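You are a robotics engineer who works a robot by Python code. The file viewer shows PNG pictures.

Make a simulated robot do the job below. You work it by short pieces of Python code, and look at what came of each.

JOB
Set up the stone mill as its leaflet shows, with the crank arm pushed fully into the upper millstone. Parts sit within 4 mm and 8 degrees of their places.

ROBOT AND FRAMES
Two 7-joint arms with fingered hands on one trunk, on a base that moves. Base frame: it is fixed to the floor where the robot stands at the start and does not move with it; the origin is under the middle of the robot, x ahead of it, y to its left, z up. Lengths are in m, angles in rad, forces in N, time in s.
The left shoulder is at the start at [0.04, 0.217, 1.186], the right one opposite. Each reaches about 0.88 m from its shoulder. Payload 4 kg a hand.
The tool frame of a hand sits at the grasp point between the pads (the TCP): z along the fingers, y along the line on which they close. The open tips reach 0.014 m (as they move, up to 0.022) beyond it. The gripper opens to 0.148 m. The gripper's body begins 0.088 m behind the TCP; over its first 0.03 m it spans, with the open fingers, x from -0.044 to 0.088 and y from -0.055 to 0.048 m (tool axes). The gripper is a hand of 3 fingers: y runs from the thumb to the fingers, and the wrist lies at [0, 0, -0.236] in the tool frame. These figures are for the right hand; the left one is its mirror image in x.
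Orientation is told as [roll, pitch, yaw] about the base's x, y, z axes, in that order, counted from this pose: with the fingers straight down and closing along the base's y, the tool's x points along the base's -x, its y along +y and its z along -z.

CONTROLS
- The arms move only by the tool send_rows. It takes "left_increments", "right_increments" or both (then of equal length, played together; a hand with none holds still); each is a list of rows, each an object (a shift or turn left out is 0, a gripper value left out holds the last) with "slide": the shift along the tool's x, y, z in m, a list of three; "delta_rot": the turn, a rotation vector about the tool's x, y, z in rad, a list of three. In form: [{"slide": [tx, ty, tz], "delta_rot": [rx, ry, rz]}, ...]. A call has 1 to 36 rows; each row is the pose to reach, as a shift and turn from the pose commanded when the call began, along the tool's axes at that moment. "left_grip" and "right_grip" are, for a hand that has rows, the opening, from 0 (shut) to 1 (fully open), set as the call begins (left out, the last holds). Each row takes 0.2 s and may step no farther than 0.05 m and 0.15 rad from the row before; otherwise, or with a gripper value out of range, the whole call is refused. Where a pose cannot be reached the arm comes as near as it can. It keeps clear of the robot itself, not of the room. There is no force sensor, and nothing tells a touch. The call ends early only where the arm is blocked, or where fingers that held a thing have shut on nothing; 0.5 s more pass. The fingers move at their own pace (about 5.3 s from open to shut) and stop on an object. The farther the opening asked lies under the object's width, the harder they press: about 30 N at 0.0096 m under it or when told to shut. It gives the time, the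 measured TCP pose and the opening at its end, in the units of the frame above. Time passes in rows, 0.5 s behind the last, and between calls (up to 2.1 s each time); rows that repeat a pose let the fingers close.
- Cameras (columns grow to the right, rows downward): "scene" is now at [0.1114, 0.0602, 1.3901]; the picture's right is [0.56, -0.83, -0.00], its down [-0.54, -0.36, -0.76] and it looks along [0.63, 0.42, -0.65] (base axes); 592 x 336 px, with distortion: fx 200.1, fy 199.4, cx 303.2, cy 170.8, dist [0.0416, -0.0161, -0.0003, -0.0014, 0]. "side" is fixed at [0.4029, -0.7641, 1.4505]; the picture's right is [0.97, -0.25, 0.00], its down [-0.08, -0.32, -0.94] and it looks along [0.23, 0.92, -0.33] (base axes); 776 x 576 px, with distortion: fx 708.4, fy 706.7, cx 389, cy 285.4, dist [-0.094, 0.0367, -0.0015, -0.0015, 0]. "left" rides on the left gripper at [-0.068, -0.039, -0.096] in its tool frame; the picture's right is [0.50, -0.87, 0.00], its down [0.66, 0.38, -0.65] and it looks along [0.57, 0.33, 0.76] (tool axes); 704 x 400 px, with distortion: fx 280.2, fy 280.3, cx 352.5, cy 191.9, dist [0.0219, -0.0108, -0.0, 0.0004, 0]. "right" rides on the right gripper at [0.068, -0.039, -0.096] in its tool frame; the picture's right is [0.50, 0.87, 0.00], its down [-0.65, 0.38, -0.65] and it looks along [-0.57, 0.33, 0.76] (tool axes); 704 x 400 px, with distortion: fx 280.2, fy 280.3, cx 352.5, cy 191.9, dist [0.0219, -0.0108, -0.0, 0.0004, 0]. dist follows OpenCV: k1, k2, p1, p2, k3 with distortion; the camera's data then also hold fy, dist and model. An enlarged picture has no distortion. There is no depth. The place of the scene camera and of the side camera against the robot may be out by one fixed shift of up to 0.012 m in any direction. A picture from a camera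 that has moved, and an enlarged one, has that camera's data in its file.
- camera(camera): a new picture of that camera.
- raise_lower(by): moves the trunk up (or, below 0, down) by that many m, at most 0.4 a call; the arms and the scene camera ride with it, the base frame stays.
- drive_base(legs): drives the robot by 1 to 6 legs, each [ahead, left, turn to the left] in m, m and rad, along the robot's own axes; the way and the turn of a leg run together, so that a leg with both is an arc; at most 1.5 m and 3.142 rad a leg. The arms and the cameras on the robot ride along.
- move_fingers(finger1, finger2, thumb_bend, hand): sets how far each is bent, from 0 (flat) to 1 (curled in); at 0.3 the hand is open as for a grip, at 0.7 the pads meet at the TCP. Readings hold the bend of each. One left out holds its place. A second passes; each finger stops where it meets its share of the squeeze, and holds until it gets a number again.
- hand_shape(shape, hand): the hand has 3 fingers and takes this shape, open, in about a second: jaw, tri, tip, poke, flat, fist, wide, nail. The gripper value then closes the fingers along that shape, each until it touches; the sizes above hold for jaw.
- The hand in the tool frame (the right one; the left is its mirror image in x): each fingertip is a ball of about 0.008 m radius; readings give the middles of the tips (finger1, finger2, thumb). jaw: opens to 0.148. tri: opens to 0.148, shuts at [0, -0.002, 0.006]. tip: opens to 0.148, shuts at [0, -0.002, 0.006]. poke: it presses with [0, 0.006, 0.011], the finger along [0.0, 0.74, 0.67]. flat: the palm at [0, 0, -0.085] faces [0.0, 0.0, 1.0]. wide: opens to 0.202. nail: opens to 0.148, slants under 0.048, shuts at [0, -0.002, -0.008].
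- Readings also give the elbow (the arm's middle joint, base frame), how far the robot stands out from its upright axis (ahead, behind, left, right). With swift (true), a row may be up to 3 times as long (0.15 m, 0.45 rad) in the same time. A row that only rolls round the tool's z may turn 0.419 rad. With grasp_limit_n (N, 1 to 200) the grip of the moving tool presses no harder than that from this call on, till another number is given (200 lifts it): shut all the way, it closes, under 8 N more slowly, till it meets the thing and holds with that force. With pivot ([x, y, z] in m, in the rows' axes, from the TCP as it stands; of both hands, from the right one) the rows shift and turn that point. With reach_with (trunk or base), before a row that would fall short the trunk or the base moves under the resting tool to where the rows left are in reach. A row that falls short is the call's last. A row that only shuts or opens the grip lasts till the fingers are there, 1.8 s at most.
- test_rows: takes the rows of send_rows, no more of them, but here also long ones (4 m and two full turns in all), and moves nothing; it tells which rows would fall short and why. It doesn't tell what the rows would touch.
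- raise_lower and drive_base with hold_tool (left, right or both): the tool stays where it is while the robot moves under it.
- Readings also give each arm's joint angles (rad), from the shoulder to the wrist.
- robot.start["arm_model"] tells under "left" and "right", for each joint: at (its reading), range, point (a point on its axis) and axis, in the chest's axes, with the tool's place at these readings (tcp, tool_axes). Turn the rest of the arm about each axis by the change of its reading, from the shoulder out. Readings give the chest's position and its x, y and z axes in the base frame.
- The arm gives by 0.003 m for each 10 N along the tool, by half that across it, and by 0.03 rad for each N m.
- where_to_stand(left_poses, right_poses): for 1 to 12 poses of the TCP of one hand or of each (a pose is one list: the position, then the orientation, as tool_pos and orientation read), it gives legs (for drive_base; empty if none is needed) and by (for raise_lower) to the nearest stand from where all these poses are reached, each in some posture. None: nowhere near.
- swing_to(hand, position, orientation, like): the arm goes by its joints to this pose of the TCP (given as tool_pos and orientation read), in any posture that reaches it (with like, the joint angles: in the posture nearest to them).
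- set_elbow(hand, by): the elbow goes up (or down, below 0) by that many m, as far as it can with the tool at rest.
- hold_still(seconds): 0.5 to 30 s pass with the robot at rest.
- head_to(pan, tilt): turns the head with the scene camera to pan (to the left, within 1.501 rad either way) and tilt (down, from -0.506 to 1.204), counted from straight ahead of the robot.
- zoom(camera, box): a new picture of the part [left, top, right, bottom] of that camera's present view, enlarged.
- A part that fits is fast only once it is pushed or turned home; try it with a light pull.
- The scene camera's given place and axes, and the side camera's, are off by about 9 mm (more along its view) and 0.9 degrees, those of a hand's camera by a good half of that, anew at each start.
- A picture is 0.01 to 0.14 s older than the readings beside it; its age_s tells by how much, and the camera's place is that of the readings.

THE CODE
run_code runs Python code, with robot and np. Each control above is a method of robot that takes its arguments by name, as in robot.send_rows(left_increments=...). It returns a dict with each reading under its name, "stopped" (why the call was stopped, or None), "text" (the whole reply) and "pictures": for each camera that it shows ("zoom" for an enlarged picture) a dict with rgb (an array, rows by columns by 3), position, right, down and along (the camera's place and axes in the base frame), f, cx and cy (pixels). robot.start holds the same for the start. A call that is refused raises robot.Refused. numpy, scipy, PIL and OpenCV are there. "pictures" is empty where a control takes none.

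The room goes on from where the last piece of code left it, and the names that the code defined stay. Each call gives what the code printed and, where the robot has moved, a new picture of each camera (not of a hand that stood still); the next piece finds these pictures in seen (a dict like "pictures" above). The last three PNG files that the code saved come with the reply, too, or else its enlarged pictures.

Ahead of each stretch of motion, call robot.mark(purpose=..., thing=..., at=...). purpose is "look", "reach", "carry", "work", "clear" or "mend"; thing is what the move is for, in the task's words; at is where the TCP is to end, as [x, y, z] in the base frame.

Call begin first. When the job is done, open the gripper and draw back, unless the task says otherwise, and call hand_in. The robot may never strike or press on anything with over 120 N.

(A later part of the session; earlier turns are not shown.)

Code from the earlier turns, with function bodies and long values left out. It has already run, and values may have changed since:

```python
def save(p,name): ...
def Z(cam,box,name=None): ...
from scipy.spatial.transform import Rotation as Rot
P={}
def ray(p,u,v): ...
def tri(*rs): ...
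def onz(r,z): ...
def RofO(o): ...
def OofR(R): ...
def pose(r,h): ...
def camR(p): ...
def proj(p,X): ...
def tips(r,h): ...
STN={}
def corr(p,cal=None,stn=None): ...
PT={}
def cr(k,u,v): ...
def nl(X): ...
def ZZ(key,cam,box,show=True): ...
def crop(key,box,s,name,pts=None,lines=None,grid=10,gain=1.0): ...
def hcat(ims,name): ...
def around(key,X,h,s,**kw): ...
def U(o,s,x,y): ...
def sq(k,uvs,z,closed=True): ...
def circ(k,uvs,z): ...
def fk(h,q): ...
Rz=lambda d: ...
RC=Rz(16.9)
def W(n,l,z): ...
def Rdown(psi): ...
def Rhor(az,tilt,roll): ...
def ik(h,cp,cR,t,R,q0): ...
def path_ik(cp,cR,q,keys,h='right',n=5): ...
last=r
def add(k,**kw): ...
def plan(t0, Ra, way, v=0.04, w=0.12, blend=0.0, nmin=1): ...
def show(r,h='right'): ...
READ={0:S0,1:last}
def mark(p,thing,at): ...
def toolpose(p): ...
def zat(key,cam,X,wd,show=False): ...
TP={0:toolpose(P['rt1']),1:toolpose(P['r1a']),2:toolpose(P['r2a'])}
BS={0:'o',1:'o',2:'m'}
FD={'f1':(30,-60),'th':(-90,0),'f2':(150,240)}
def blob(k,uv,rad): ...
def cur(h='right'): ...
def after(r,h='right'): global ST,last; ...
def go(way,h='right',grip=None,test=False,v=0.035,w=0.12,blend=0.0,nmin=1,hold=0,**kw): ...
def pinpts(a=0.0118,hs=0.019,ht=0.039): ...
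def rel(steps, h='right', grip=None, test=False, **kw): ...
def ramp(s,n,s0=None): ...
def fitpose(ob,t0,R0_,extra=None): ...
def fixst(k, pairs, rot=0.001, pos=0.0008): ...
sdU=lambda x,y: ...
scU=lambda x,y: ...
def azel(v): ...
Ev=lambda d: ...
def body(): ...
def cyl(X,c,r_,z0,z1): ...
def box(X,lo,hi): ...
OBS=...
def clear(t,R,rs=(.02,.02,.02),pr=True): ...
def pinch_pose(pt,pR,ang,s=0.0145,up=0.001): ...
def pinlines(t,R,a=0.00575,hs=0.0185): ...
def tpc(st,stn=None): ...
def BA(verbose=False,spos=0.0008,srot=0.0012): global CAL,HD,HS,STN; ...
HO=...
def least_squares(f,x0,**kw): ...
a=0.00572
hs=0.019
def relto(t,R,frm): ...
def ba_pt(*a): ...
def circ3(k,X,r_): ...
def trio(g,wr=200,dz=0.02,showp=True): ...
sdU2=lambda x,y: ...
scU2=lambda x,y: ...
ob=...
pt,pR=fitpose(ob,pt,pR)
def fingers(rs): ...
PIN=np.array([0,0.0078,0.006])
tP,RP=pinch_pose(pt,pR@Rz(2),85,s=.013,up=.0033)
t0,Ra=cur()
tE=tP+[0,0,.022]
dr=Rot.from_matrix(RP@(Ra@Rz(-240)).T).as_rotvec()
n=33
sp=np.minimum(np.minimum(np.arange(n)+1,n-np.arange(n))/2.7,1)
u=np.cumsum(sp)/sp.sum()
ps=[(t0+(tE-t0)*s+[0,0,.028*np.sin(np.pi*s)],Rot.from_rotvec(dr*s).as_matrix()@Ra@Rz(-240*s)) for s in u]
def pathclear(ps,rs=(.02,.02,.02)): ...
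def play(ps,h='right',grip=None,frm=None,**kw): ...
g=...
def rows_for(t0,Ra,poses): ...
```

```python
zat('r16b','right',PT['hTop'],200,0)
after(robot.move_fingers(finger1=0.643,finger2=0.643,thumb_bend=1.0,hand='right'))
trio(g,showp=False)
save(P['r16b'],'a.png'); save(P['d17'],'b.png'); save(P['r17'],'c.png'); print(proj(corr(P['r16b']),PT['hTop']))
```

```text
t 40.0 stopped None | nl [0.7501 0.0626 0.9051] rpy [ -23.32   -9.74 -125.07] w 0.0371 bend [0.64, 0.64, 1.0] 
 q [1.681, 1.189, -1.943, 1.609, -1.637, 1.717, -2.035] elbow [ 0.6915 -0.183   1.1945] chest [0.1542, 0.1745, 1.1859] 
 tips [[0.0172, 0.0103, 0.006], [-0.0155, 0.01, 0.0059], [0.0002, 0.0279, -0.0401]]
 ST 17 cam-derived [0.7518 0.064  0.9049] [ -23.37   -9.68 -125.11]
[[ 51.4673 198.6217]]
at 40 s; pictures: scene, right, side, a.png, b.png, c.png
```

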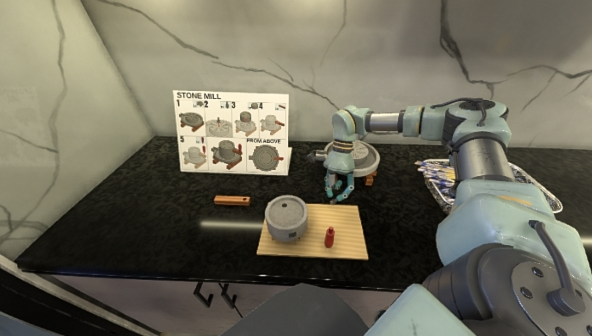

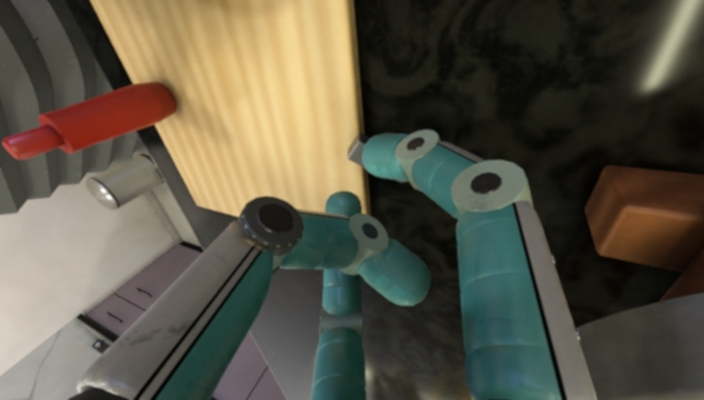

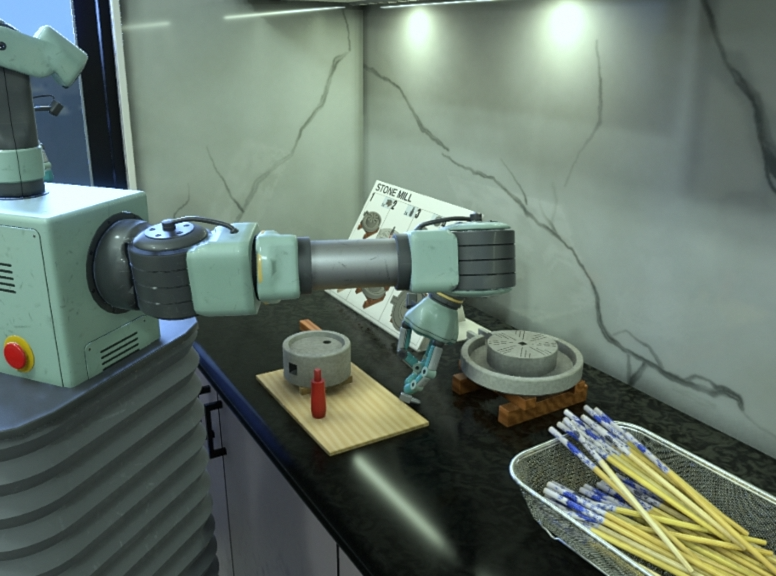

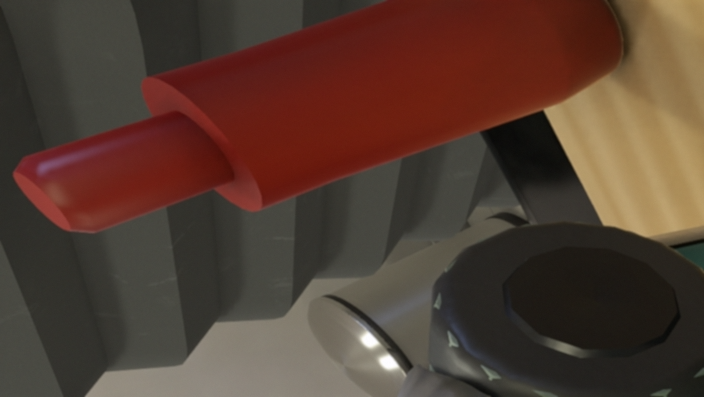

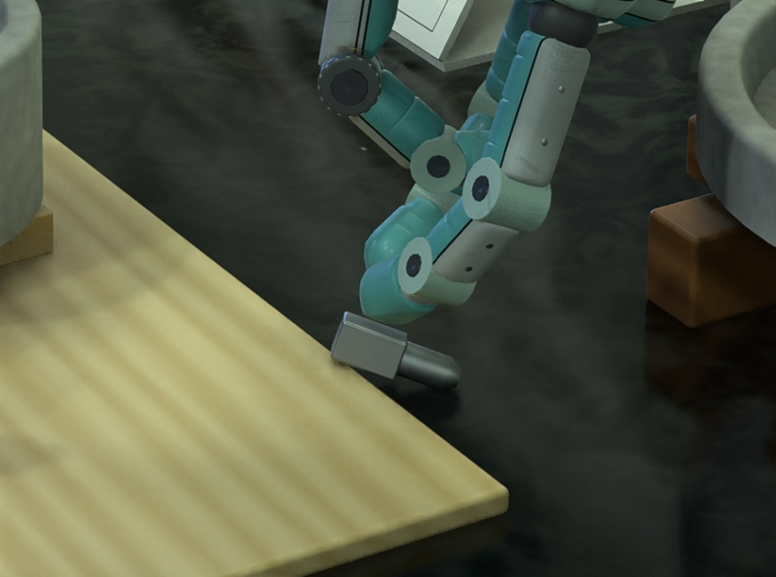

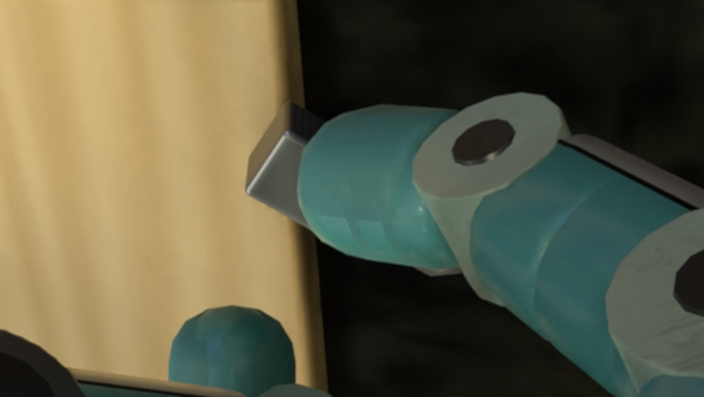

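```python
dd=np.array([P['d16']['cx'],P['d16']['cy']])-[P['d14']['cx'],P['d14']['cy']]; print(dd,P['d16']['f'],P['d14']['f'])
add('d16',qA=tuple(np.array(sdU2(127,164))+dd),qE=tuple(np.array(sdU2(131,100))+dd))
add('r16',qA=(244,195),qE=(285,131),qF=(287,100)); add('r16b',hTop=(42,200))
hcat([crop('s16',(255,105,385,200),6,None,gain=1.6),crop('d16',(320,240,440,380),4,None,gain=1.3,pts=[pt+pR@[a,a,0],pt+pR@[a,-a,0]])],'a.png')
```

```text
[-6.1  0. ] 4204.6 4204.6
at 40 s; pictures: a.png
```

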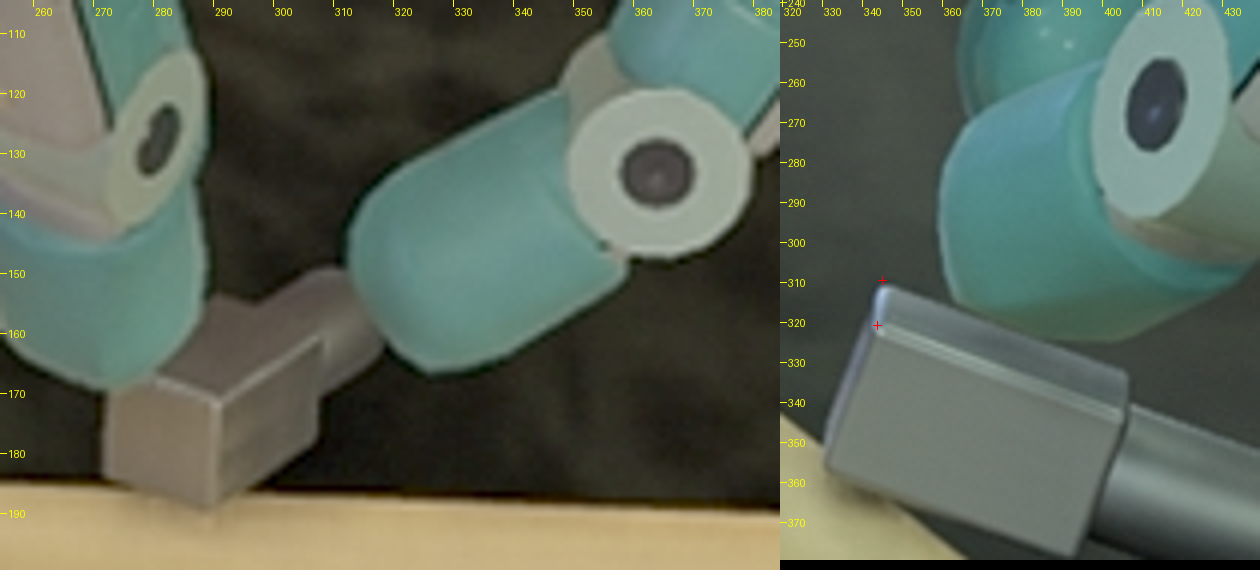

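```python
s16=lambda x,y:U((255,105),6,x,y)
add('s16',qA=s16(219,404),qB=s16(322,334),qD=s16(212,511),hTop=(278.5,326),bFR=(438.5,193))
add('d16',qB=tuple(np.array(sdU2(441,272))+dd),qD=tuple(np.array(sdU2(59,334))+dd)); add('s16',qF=s16(102,472))
FD['th2']=(-90,180); BS[16]='d'
HO+=[('d16','f2','D',(413.5,265)),('s16','f2','D',s16(658,173)),('d16','f2','P',(480,188)),('s16','f2','P',(401.5,83.5)),('d16','th2','D',(287,160)),('s16','th2','D',s16(159,140))]
BA()
for st in(16,): print(st,nl(tpc(st)[0]),nl(tpc(st)[0]-TP[st][0])*1000,nl(tpc(st)[0]-pose(READ[st],'right')[0])*1000,STN[('right',st)][3:])
MQ={'qA':(a,a,0),'qB':(a,a,hs),'qD':(-a,a,0),'qE':(a,-a,0),'qF':(-a,-a,0)}
sh=np.array([PT[n]-pt-pR@np.array(m) for n,m in MQ.items()]); print(sh@RC*1000); pt=pt+sh.mean(0)
tP,RP=pinch_pose(pt,pR@Rz(2),85,s=.013,up=.0033); d=relto(tP,RP,tpc(16)); print(d)
```

```text
hand s8 f1 P [0.7 1.6]
feed [0.6795 0.2138 0.9335] [0.0005 0.0005 0.0008]
armhole [0.7431 0.3578 0.8794] [0.0007 0.0008 0.0009]
hole [ 0.9395 -0.0134  0.9592] [0.0007 0.0006 0.001 ]
side [-0.0019  0.0028  0.0075  0.0012  0.0025 -0.0083] [0.0018 0.0013 0.0017 0.0011 0.0016 0.0014]
scene [-0.0055  0.0024 -0.0093 -0.0177  0.0038 -0.0028] [0.0009 0.001  0.0011 0.0017 0.0015 0.0015]
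right [ 0.0046  0.0002  0.0027  0.0082  0.0031 -0.002 ] [0.0002 0.0006 0.0007 0.0016 0.0013 0.0013]
cost 53.55560444330385
16 [0.7521 0.0637 0.9045] [ 0.3251 -0.1186 -0.4601] [ 2.0098  1.1001 -0.6191] [0.     0.0002 0.0002]
[[ 0.0873  0.4796 -0.6164]
 [ 0.0764  0.5177 -0.3996]
 [-0.1473  0.1553  0.3606]
 [ 0.2631  0.9867 -0.4108]
 [ 0.0484  0.4147 -0.4383]]
[ -0.0931  -0.0368 -22.8484   0.0809  -0.0129   0.1846]
at 40 s; pictures: none, as the robot has not moved
```

```python
rel([(0,0,-9),(0,0,-17),(0,0,-21),(0,0,-22.7)],grasp_limit_n=7.9)
trio(g)
```

```text
t 41.4 stopped None | nl [0.7508 0.0643 0.8833] rpy [ -23.32   -9.74 -125.07] w 0.0371 bend [0.64, 0.64, 0.99] 
 q [1.627, 1.176, -1.941, 1.592, -1.625, 1.66, -2.028] elbow [ 0.6922 -0.1789  1.1816] chest [0.1542, 0.1745, 1.1859] 
 tips [[0.0172, 0.0103, 0.006], [-0.0166, 0.0092, 0.0061], [-0.0002, 0.028, -0.0389]]
 ST 18 cam-derived [0.752  0.0641 0.8839] [ -23.33   -9.64 -125.16]
["right joints allow a turn about the tool's z of: [5.061, -0.873]"]
at 41 s; pictures: scene, right, side, r18.png, d18.png, s18.png
```

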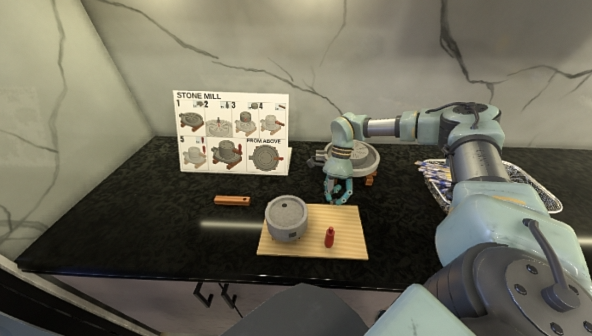

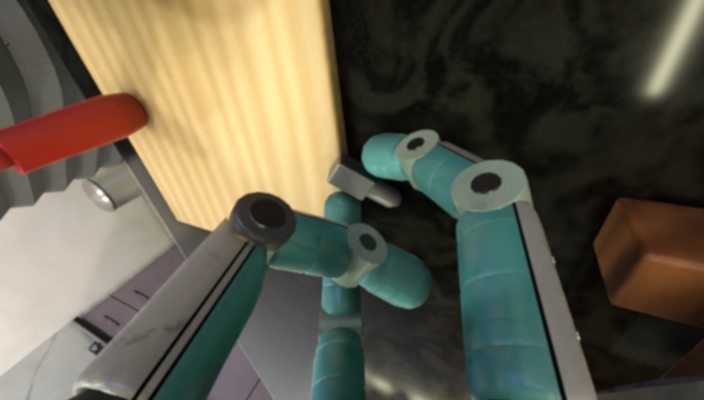

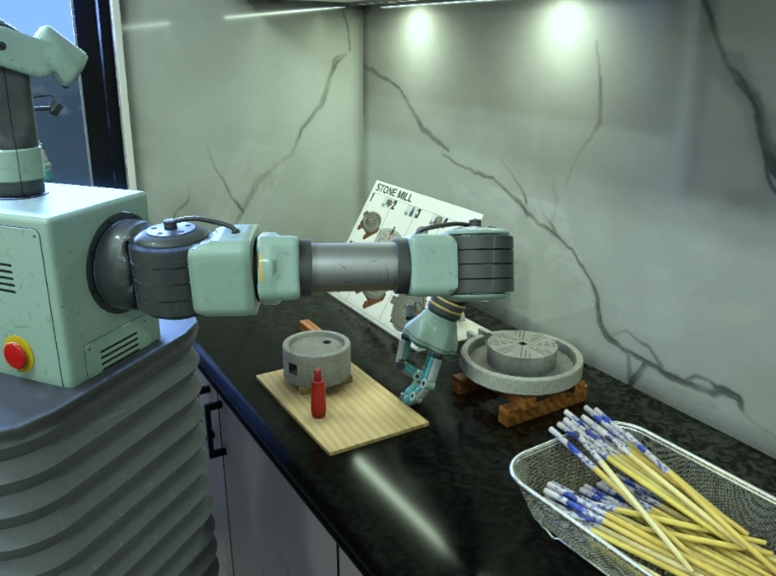

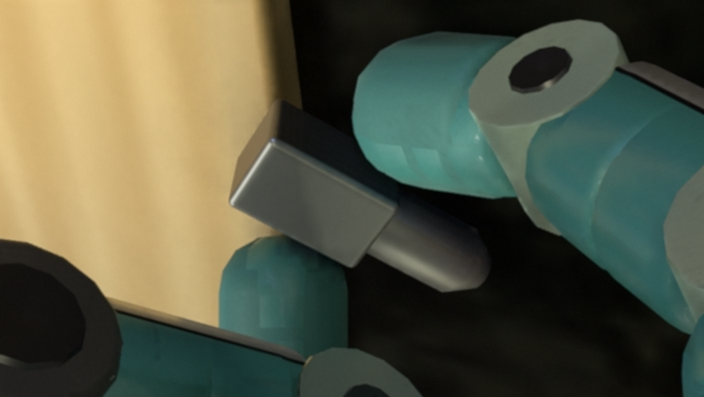

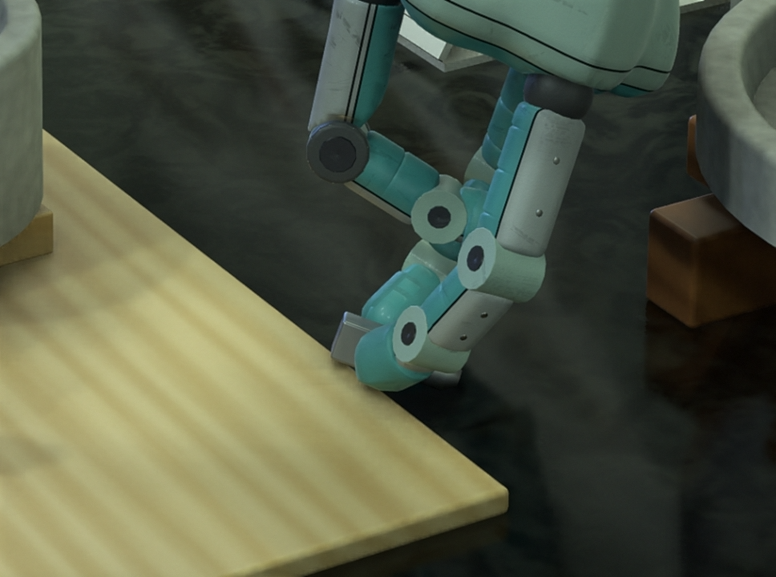

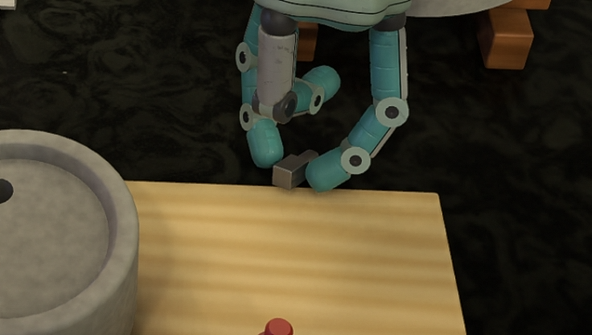

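```python
Q=lambda *m: pt+pR@np.array(m)
fixst('r18',[('r18',PT['qA'],(228,205)),('r18',PT['qE'],(272,137)),('r18',PT['qF'],(278,97)),('r18',PT['qB'],(354,269))])
fixst('s18',[('s18',PT['qA'],(291,171.5)),('s18',PT['hTop'],(278.5,326)),('s18',PT['bFR'],(438.5,193))])
t,R=tpc(18); print(nl(t))
X16=ba_pt(('d16',(413.5,265)),('s16',s16(658,173))); X18=ba_pt(('d18',(409,333)),('s18',(355.5,160.5))); print(nl(X18-X16)*1000)
X16=ba_pt(('d16',(480,188)),('s16',(401.5,83.5))); X18=ba_pt(('d18',(476,257.5)),('s18',(392,112))); print(nl(X18-X16)*1000)
for X in t+np.array(last['right_fingertips'])@R.T: print(nl(X),pR.T@(X-pt)*1000)
print(pR.T@(t+R@PIN-pt)*1000); clear(t,R,(.0195,.0195,None));
```

```text
('right', 18) shift nl mm [-0.1358  0.4548 -1.1662] res [ 0.9  0.  -1.   0.3  0.5  0.  -0.3 -0.6]
('scene', 18) shift nl mm [-0.3316 -0.2364 -0.1757] res [ 0.1  0.3  0.4  0.7 -0.5 -0.9]
[0.7519 0.0645 0.8827]
[ -0.1104   1.5546 -21.8047]
[  0.1383   1.4408 -21.8299]
[0.7665 0.073  0.8704] [  4.6092 -17.4299  14.6296]
[0.7465 0.0464 0.8764] [ 3.3995 16.344  13.3953]
[0.7877 0.0441 0.907 ] [47.1544  1.5823 36.089 ]
[ 4.2127 -0.2428 12.073 ]
{'counter': (-0.2, 15), 'board': (-0.5, 21), 'basin': (21.4, 6), 'stand': (29.4, 18)}
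at 41 s; pictures: none, as the robot has not moved
```

```python
rel([(0.7,-0.8,-1.1)])
after(robot.move_fingers(finger1=0.7,finger2=0.7,hand='right'))
trio(g)
```

```text
t 42.2 stopped None | nl [0.7517 0.0635 0.8805] rpy [ -23.32   -9.74 -125.07] w 0.036 bend [0.64, 0.65, 0.99] 
 q [1.623, 1.178, -1.941, 1.587, -1.625, 1.658, -2.033] elbow [ 0.6922 -0.1789  1.1816] chest [0.1539, 0.1746, 1.1859] 
 tips [[0.0172, 0.0103, 0.006], [-0.016, 0.0085, 0.0052], [0.0007, 0.028, -0.0371]]
 ST 19 cam-derived [0.7519 0.0629 0.8816] [ -23.3    -9.78 -125.21]
["right joints allow a turn about the tool's z of: [5.061, -0.873]"]
t 43.7 stopped None | nl [0.7518 0.0638 0.8818] rpy [ -23.32   -9.74 -125.07] w 0.0372 bend [0.66, 0.66, 1.0] 
 q [1.623, 1.178, -1.941, 1.587, -1.627, 1.658, -2.035] elbow [ 0.6922 -0.1789  1.1816] chest [0.1543, 0.1744, 1.1859] 
 tips [[0.0122, 0.0066, 0.0088], [-0.0126, 0.0071, 0.0053], [0.0007, 0.028, -0.0371]]
 ST 20 cam-derived [0.7537 0.0618 0.8803] [ -23.37   -9.62 -125.12]
at 44 s; pictures: scene, side, r20.png, d20.png, s20.png
```

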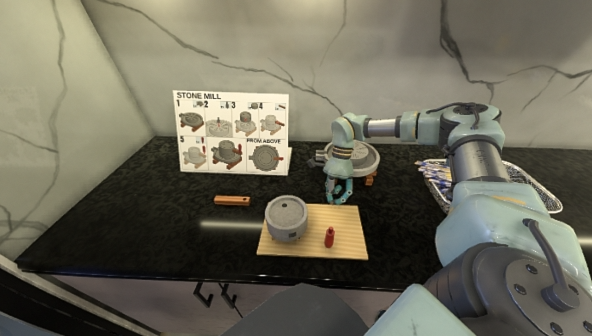

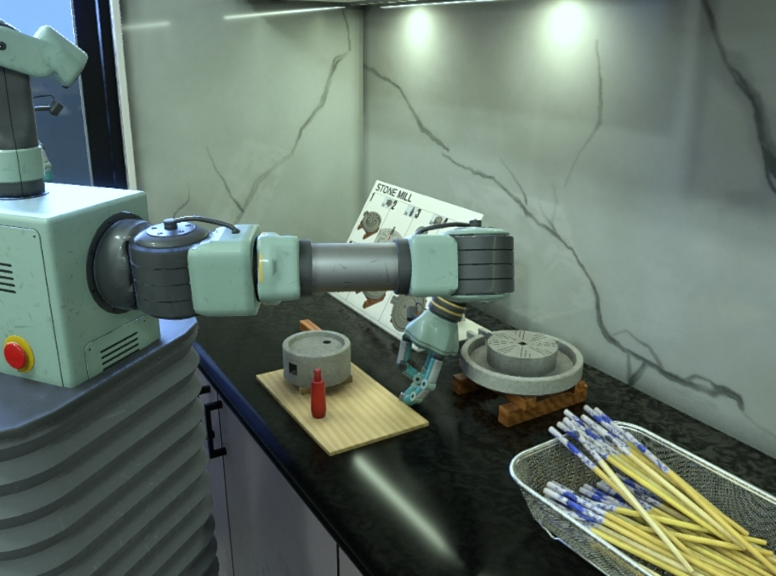

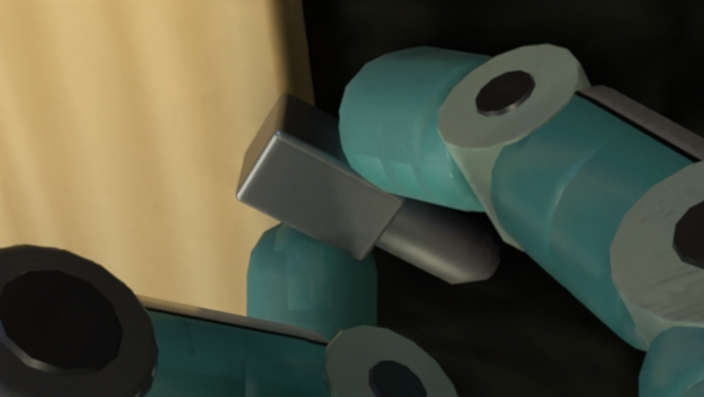

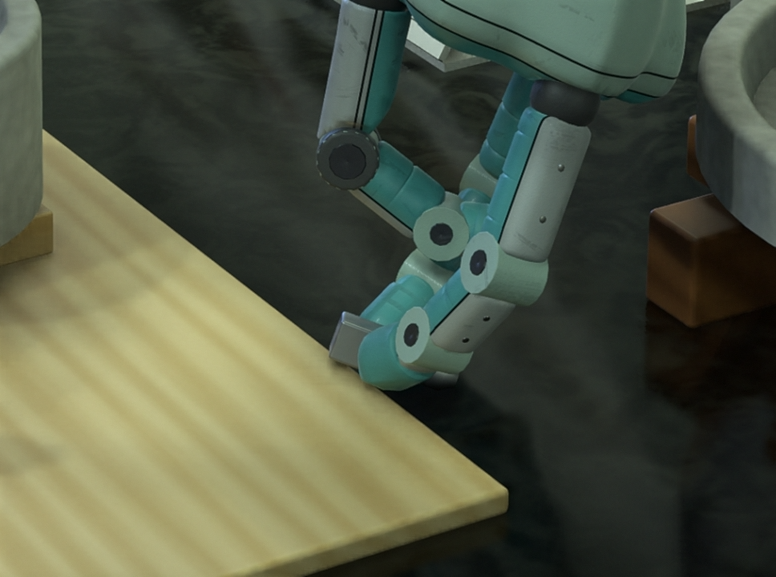

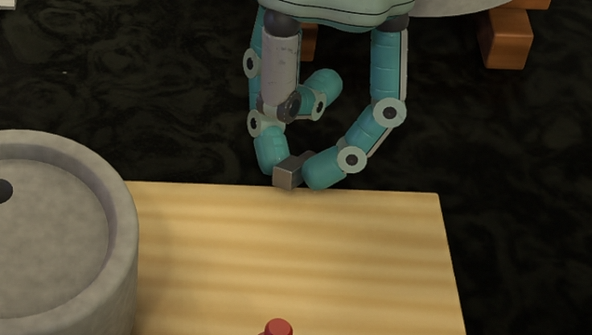

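```python
t0,Ra=tpc(18); t0=t0+W(.0007,-.0008,-.0011)
hp_t=Ra.T@(pt-t0); hp_R=Ra.T@pR     # pin in the tool frame
def tool_for(ft,fR): R=fR@hp_R.T; return ft-R@hp_t,R
CP=np.array([-.0047,0,.033]); C0=W(.718,.040,.866)
fR=Rhor(-45,20,0); t1,R1=tool_for(C0+[0,0,.004]-fR@CP,fR); print(nl(t1),azel(-R1[:,2]))
ps=plan(t0,Ra,[(t0+[0,0,.014],Ra),(t1+[0,0,.003],R1),(t1,R1)],v=.011,w=.1,blend=.6); pathclear(ps,(.015,.015,None))
mark('mend','pivot pin',t1)
if play(ps,frm=(t0,Ra)): g=t1+R1@PIN; trio(g)
```

```text
[0.7037 0.0542 0.8931] [-49.9  64.9]
{'counter': ((3.9, 15), 0), 'board': ((2.6, 21), 0), 'basin': ((21.6, 6), 0), 'stand': ((29.7, 18), 0)}
t 45.9 stopped None | nl [0.7015 0.054  0.8922] rpy [ -24.98    1.6  -135.39] w 0.039 bend [0.66, 0.66, 0.99] 
 q [1.593, 1.443, -1.878, 1.96, -1.627, 1.333, -1.684] elbow [ 0.6404 -0.2603  1.1823] chest [0.1538, 0.1728, 1.1898] 
 tips [[0.0121, 0.0073, 0.009], [-0.0131, 0.0077, 0.007], [0.0001, 0.0287, -0.0386]]
 ST 21 cam-derived [0.7042 0.0544 0.8925] [ -25.07    1.66 -135.5 ]
["right joints allow a turn about the tool's z of: [4.538, -1.222]"]
at 46 s; pictures: scene, right, side, r21.png, d21.png, s21.png
```

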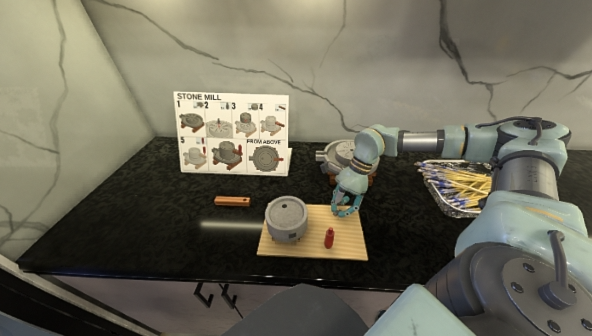

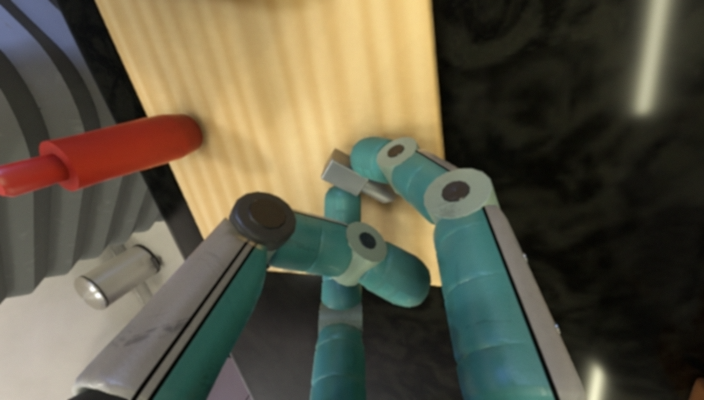

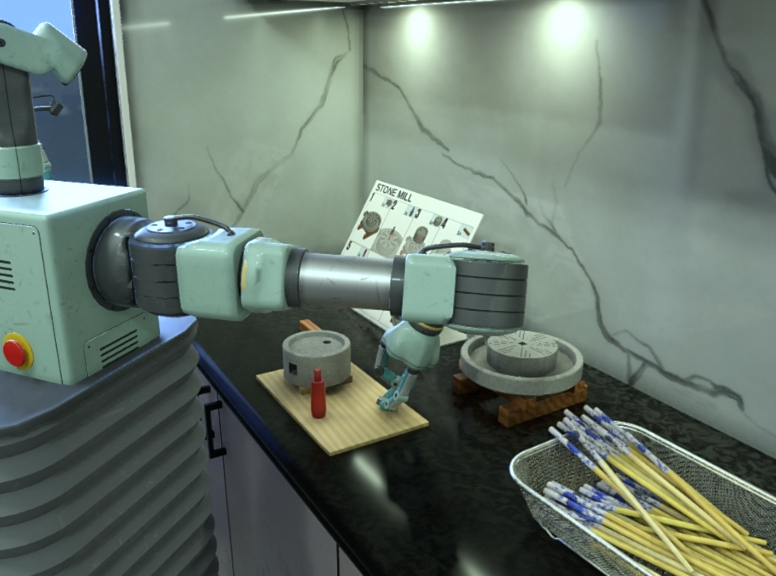

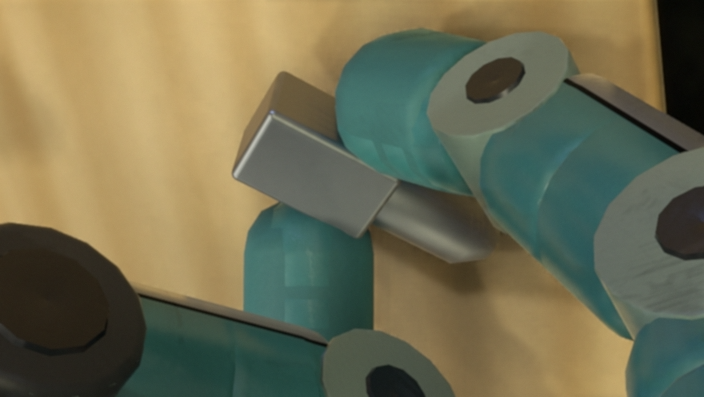

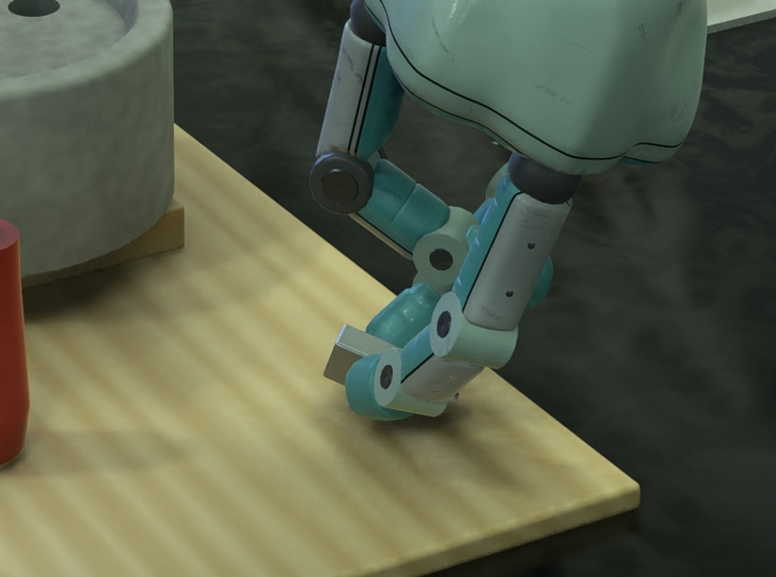

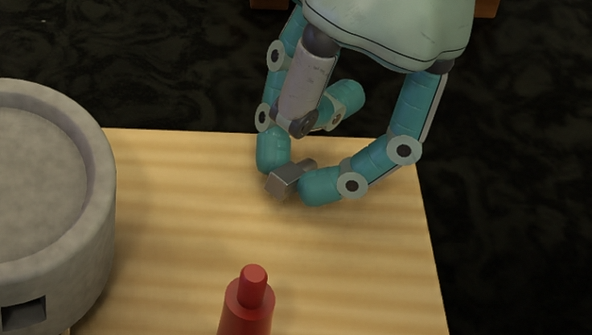

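```python
MQ.update({'qC':(a,-a,hs),'qG':(-a,a,hs),'qH':(-a,-a,hs),'top':(0,0,.0378)})
def inhand(st,ob_):
    global hp_t,hp_R
    t,R=tpc(st); o=[(k,MQ[n],uv) for k,d_ in ob_.items() for n,uv in d_.items()]
    pt_,pR_=fitpose(o,t+R@hp_t,R@hp_R); hp_t=R.T@(pt_-t); hp_R=R.T@pR_
    print('pin',nl(pt_),'axis',azel(pR_[:,2]),'side',azel(pR_[:,1]),'angle to tool',np.degrees(np.arccos(-hp_R[2,2])).round(1),'tip contact',nl(pt_+pR_@CP),'tool',nl(t))
    for X in np.array(READ[st]['right_fingertips'])[:2]: print(' tip in pin frame',hp_R.T@(X-hp_t)*1000)
    return pt_,pR_
zat('r21b','right',PT['hTop'],200,0)
fixst('s21',[('s21',PT['hTop'],(253.5,273)),('s21',PT['bFR'],(408,139))])
pt,pR=inhand(21,{'r21':dict(qA=(231,177),qE=(272,109),qF=(283,70),qB=(360,239),qC=(398,180)),'d21':dict(qE=(345,324),qA=(334,343),qD=(323,376)),'s21':dict(qA=(288,183),qE=(270,173),qD=(282,201),qF=(263,191),qC=(289,162))})
hcat([around('r21',Q(0,0,.018),150,2,grid=50,lines=pinlines(pt,pR)),around('d21',Q(0,0,.012),60,5,grid=20,lines=pinlines(pt,pR)),around('s21',Q(0,0,.015),30,10,gain=1.5,lines=pinlines(pt,pR))],'a.png')
```

```text
('scene', 21) shift nl mm [-0.2197 -0.065   0.303 ] res [-1.7 -0.6  2.2  0.7]
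res [ 0.7  0.4 -0.8  1.2 -0.5  0.9 -1.7  2.1  4.3 -1.  -2.2  0.5 -0.2 -0.3 -2.   0.7 -3.1  2.3 -2.4 -0.3 -3.4  1.1 -1.4 -1.5 -0.9 -1.4]
pin [0.6953 0.0619 0.8829] axis [-43.4 -18.1] side [-133.     1.3] angle to tool 83.1 tip contact [0.7169 0.0412 0.8681] tool [0.7042 0.0544 0.8925]
 tip in pin frame [  3.7226 -12.9361  14.5512]
 tip in pin frame [ 4.0813 12.3437 14.5506]
r21 origin 225 34 scale 2
d21 origin 311 306 scale 5
s21 origin 259 147 scale 10
at 46 s; pictures: a.png
```

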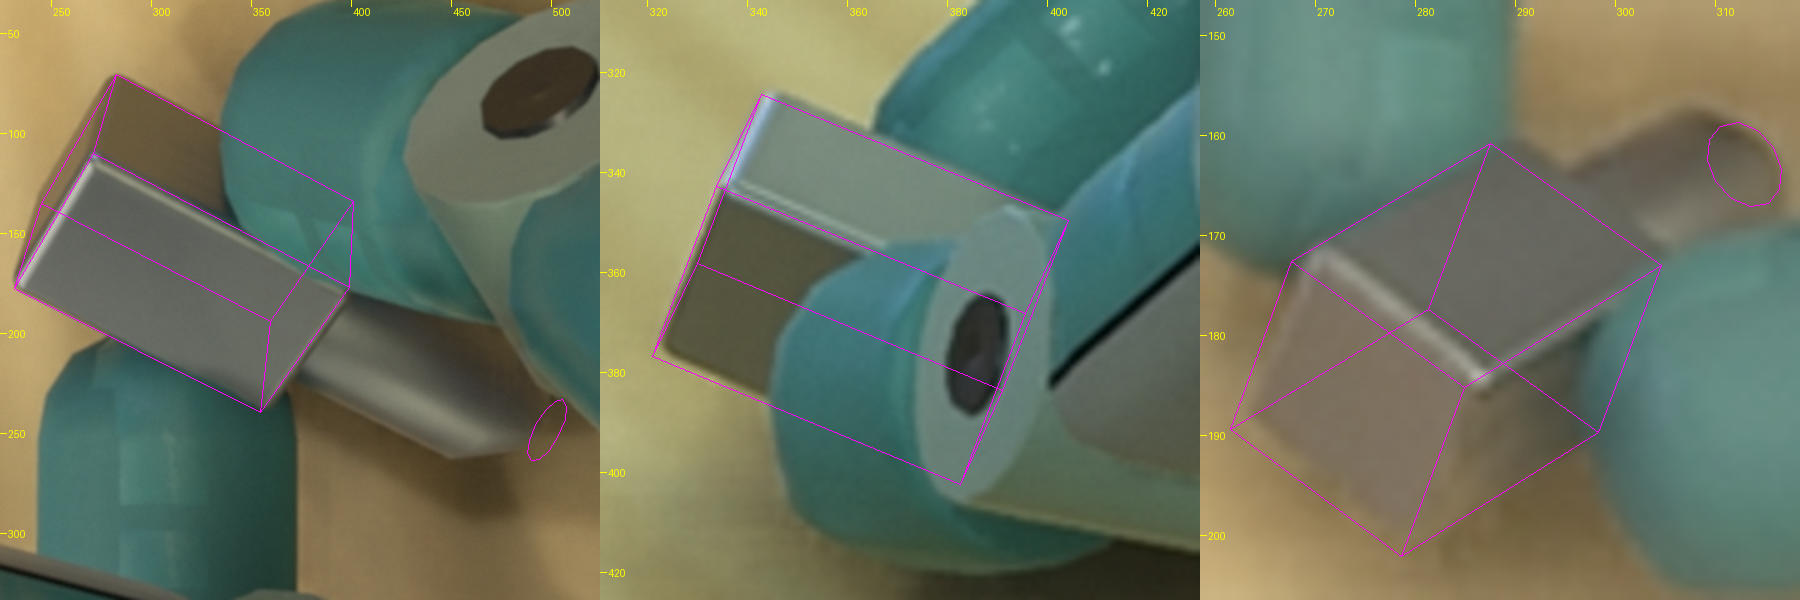

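```python
PIN=np.array([-0.0004,0.0075,0.008])
def swing(frm,steps):
    t0,Ra=frm; c=t0+Ra@PIN; hd=pR[:,2]*[1,1,0]; hd/=np.linalg.norm(hd); ax=np.cross([0,0,1],hd); ps=[]
    for back,dz,an in steps:
        R=Rot.from_rotvec(ax*np.radians(an)).as_matrix()@Ra; ps.append((c-hd*back/1000+[0,0,dz/1000]-R@PIN,R))
    return ps
frm=tpc(21); ps=swing(frm,ramp((0.8,-3.0,12),7)); pathclear(ps,(.015,.015,None)); print(azel(-ps[-1][1][:,2]))
if play(ps,frm=frm): trio(g)
```

```text
{'counter': ((9.2, 21), 6), 'board': ((3.2, 21), 6)}
[-47.4  52.9]
t 47.8 stopped None | nl [0.7049 0.0519 0.8893] rpy [ -36.96    1.38 -135.85] w 0.0388 bend [0.66, 0.66, 1.0] 
 q [1.513, 1.449, -1.874, 1.803, -1.34, 1.312, -1.96] elbow [ 0.6395 -0.2613  1.1788] chest [0.1539, 0.1728, 1.1898] 
 tips [[0.0121, 0.0073, 0.009], [-0.0131, 0.0077, 0.007], [0.0001, 0.0287, -0.0386]]
 ST 22 cam-derived [0.7051 0.0529 0.8894] [ -36.93    1.44 -135.81]
["right joints allow a turn about the tool's z of: [4.887, -1.047]"]
at 48 s; pictures: scene, right, side, r22.png, d22.png, s22.png
```

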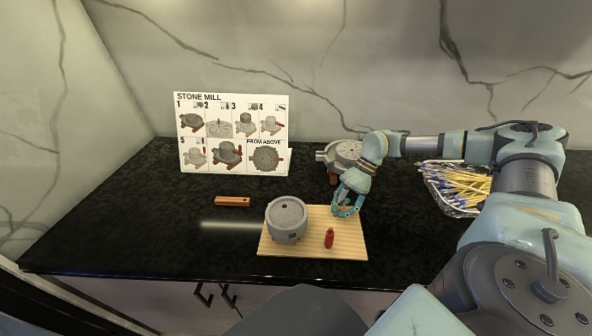

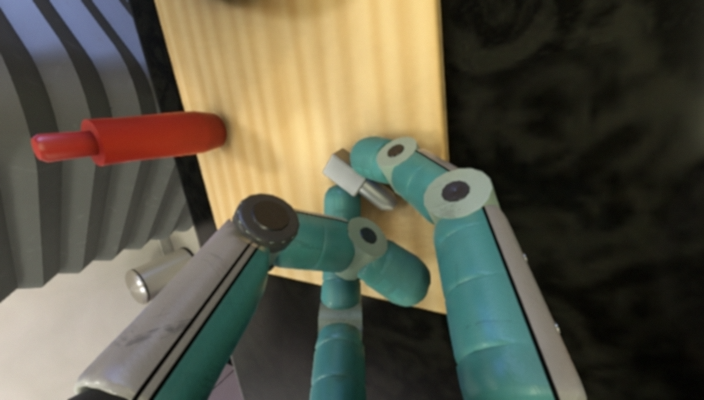

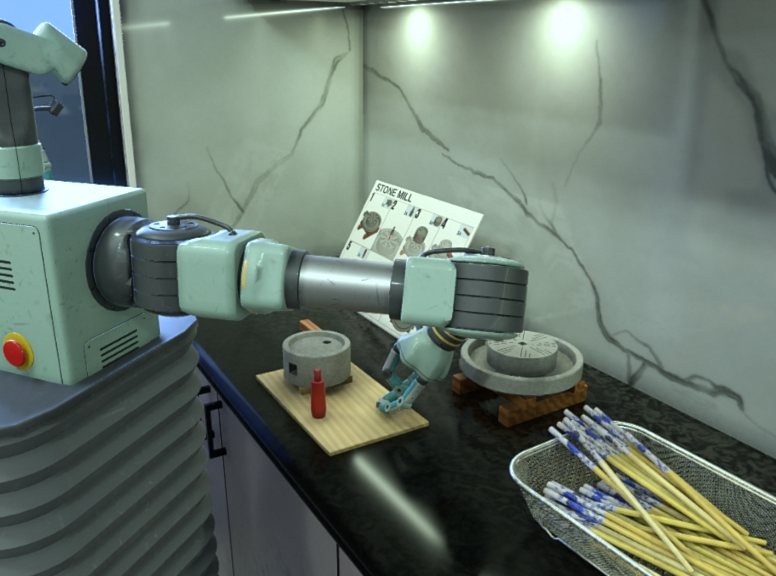

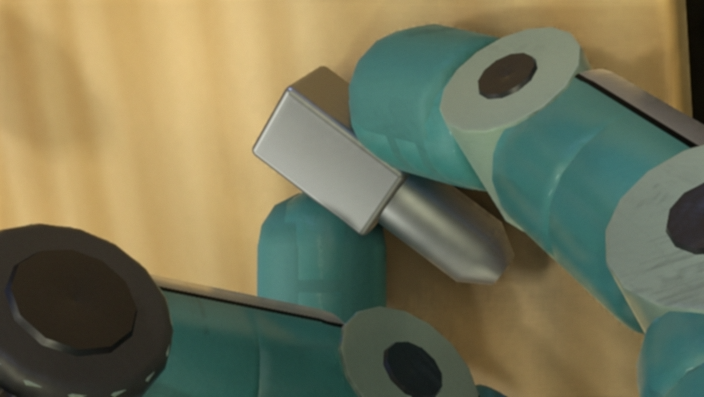

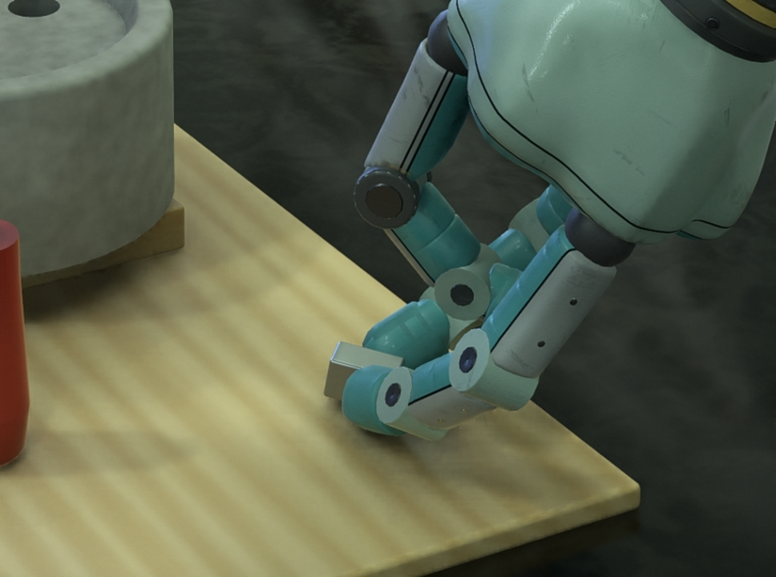

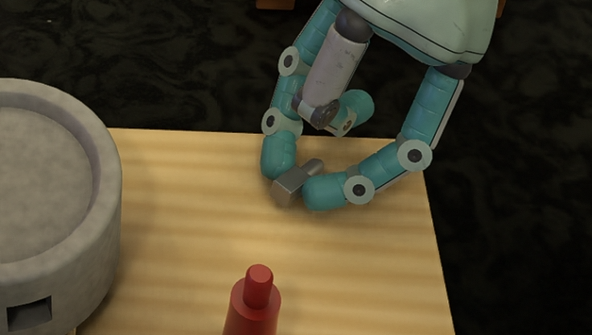

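```python
zat('r22b','right',PT['hTop'],200,0)
print(P['s22']['cx']-P['s21']['cx'],P['s22']['cy']-P['s21']['cy'],proj(corr(P['s22']),[PT['hTop'],PT['bFR']]))
hp_R=hp_R@Rot.from_euler('y',18,degrees=True).as_matrix()
pt,pR=inhand(22,{'r22':dict(qA=(251,151),qE=(289,85),qF=(324,65),qB=(365,236),qC=(406,176)),'d22':dict(qE=(338,341),qA=(330,361),qD=(324,395),qC=(403,358))})
hcat([around('r22',Q(0,0,.018),150,2,grid=50,lines=pinlines(pt,pR)),around('d22',Q(0,0,.012),75,4,grid=20,lines=pinlines(pt,pR)),around('s22',Q(0,0,.015),30,10,gain=1.5,lines=pinlines(pt,pR))],'a.png')
crop('r22b',(0,0,704,397),1,'b.png',grid=50,pts=[PT['hTop']])
```

```text
5.900000000000006 0.0 [[259.808  273.2238]
 [417.0177 139.9844]]
res [ 1.5  1.1  0.4  1.7  1.5 -0.2 -1.1  0.6  0.7 -1.4 -1.2 -0.8 -1.9 -1.4 -2.7 -0.1 -0.6 -0.8]
pin [0.6946 0.0622 0.8776] axis [-42.6  -9.6] side [-132.6   -0.3] angle to tool 62.8 tip contact [0.718  0.0408 0.8674] tool [0.7051 0.0529 0.8894]
 tip in pin frame [  3.0311 -12.593   14.937 ]
 tip in pin frame [ 3.8784 12.6752 14.9029]
r22 origin 243 36 scale 2
d22 origin 295 303 scale 4
s22 origin 265 151 scale 10
at 48 s; pictures: a.png, b.png
```

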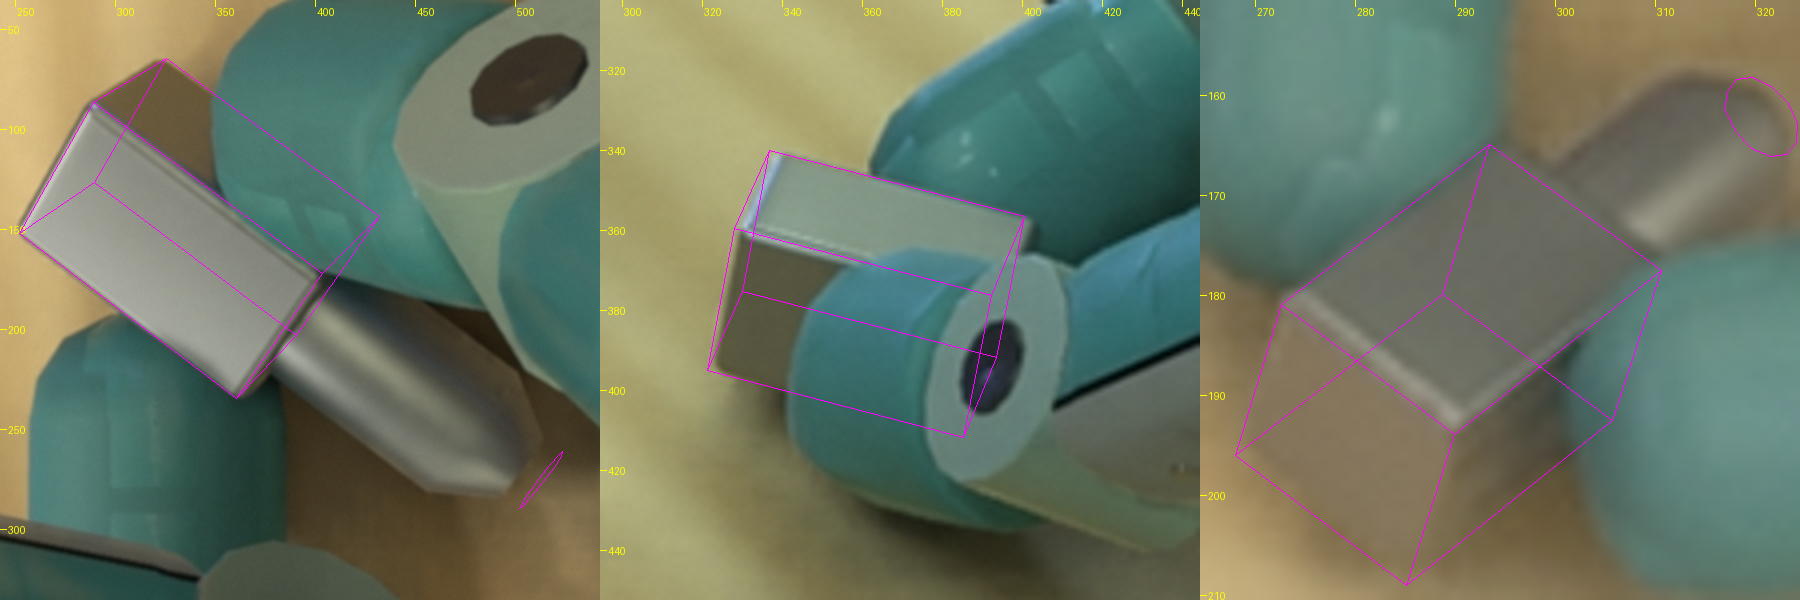

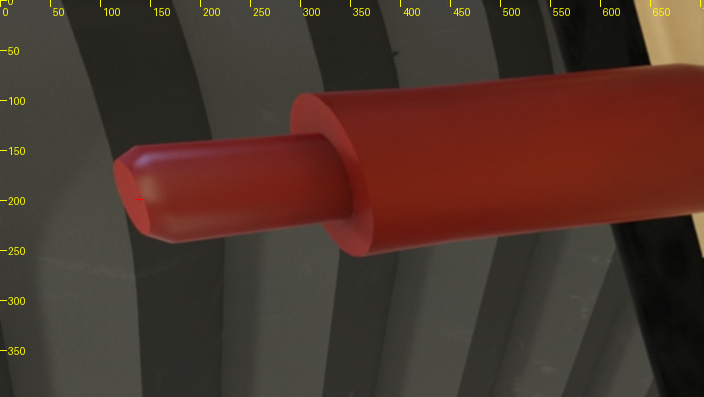

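```python
frm=tpc(22); ps=swing(frm,ramp((0,0.0,17),7)); pathclear(ps,(.015,.015,None)); print(azel(-ps[-1][1][:,2]))
if play(ps,frm=frm): trio(g)
```

```text
{'counter': ((8.6, 21), 0), 'board': ((2.6, 21), 0), 'basin': ((21.3, 1), 6), 'stand': ((39.1, 1), 6)}
[-46.4  36.1]
t 49.9 stopped None | nl [0.7069 0.051  0.889 ] rpy [ -54.14    0.29 -136.19] w 0.0387 bend [0.66, 0.66, 1.0] 
 q [1.372, 1.395, -1.874, 1.546, -0.991, 1.463, -2.384] elbow [ 0.6515 -0.248   1.1652] chest [0.1539, 0.1727, 1.1898] 
 tips [[0.0121, 0.0073, 0.009], [-0.0131, 0.0077, 0.007], [0.0001, 0.0287, -0.0386]]
 ST 23 cam-derived [0.7076 0.0496 0.8897] [ -54.11    0.27 -136.16]
["right joints allow a turn about the tool's z of: [5.411, -0.524]"]
at 50 s; pictures: scene, right, side, r23.png, d23.png, s23.png
```

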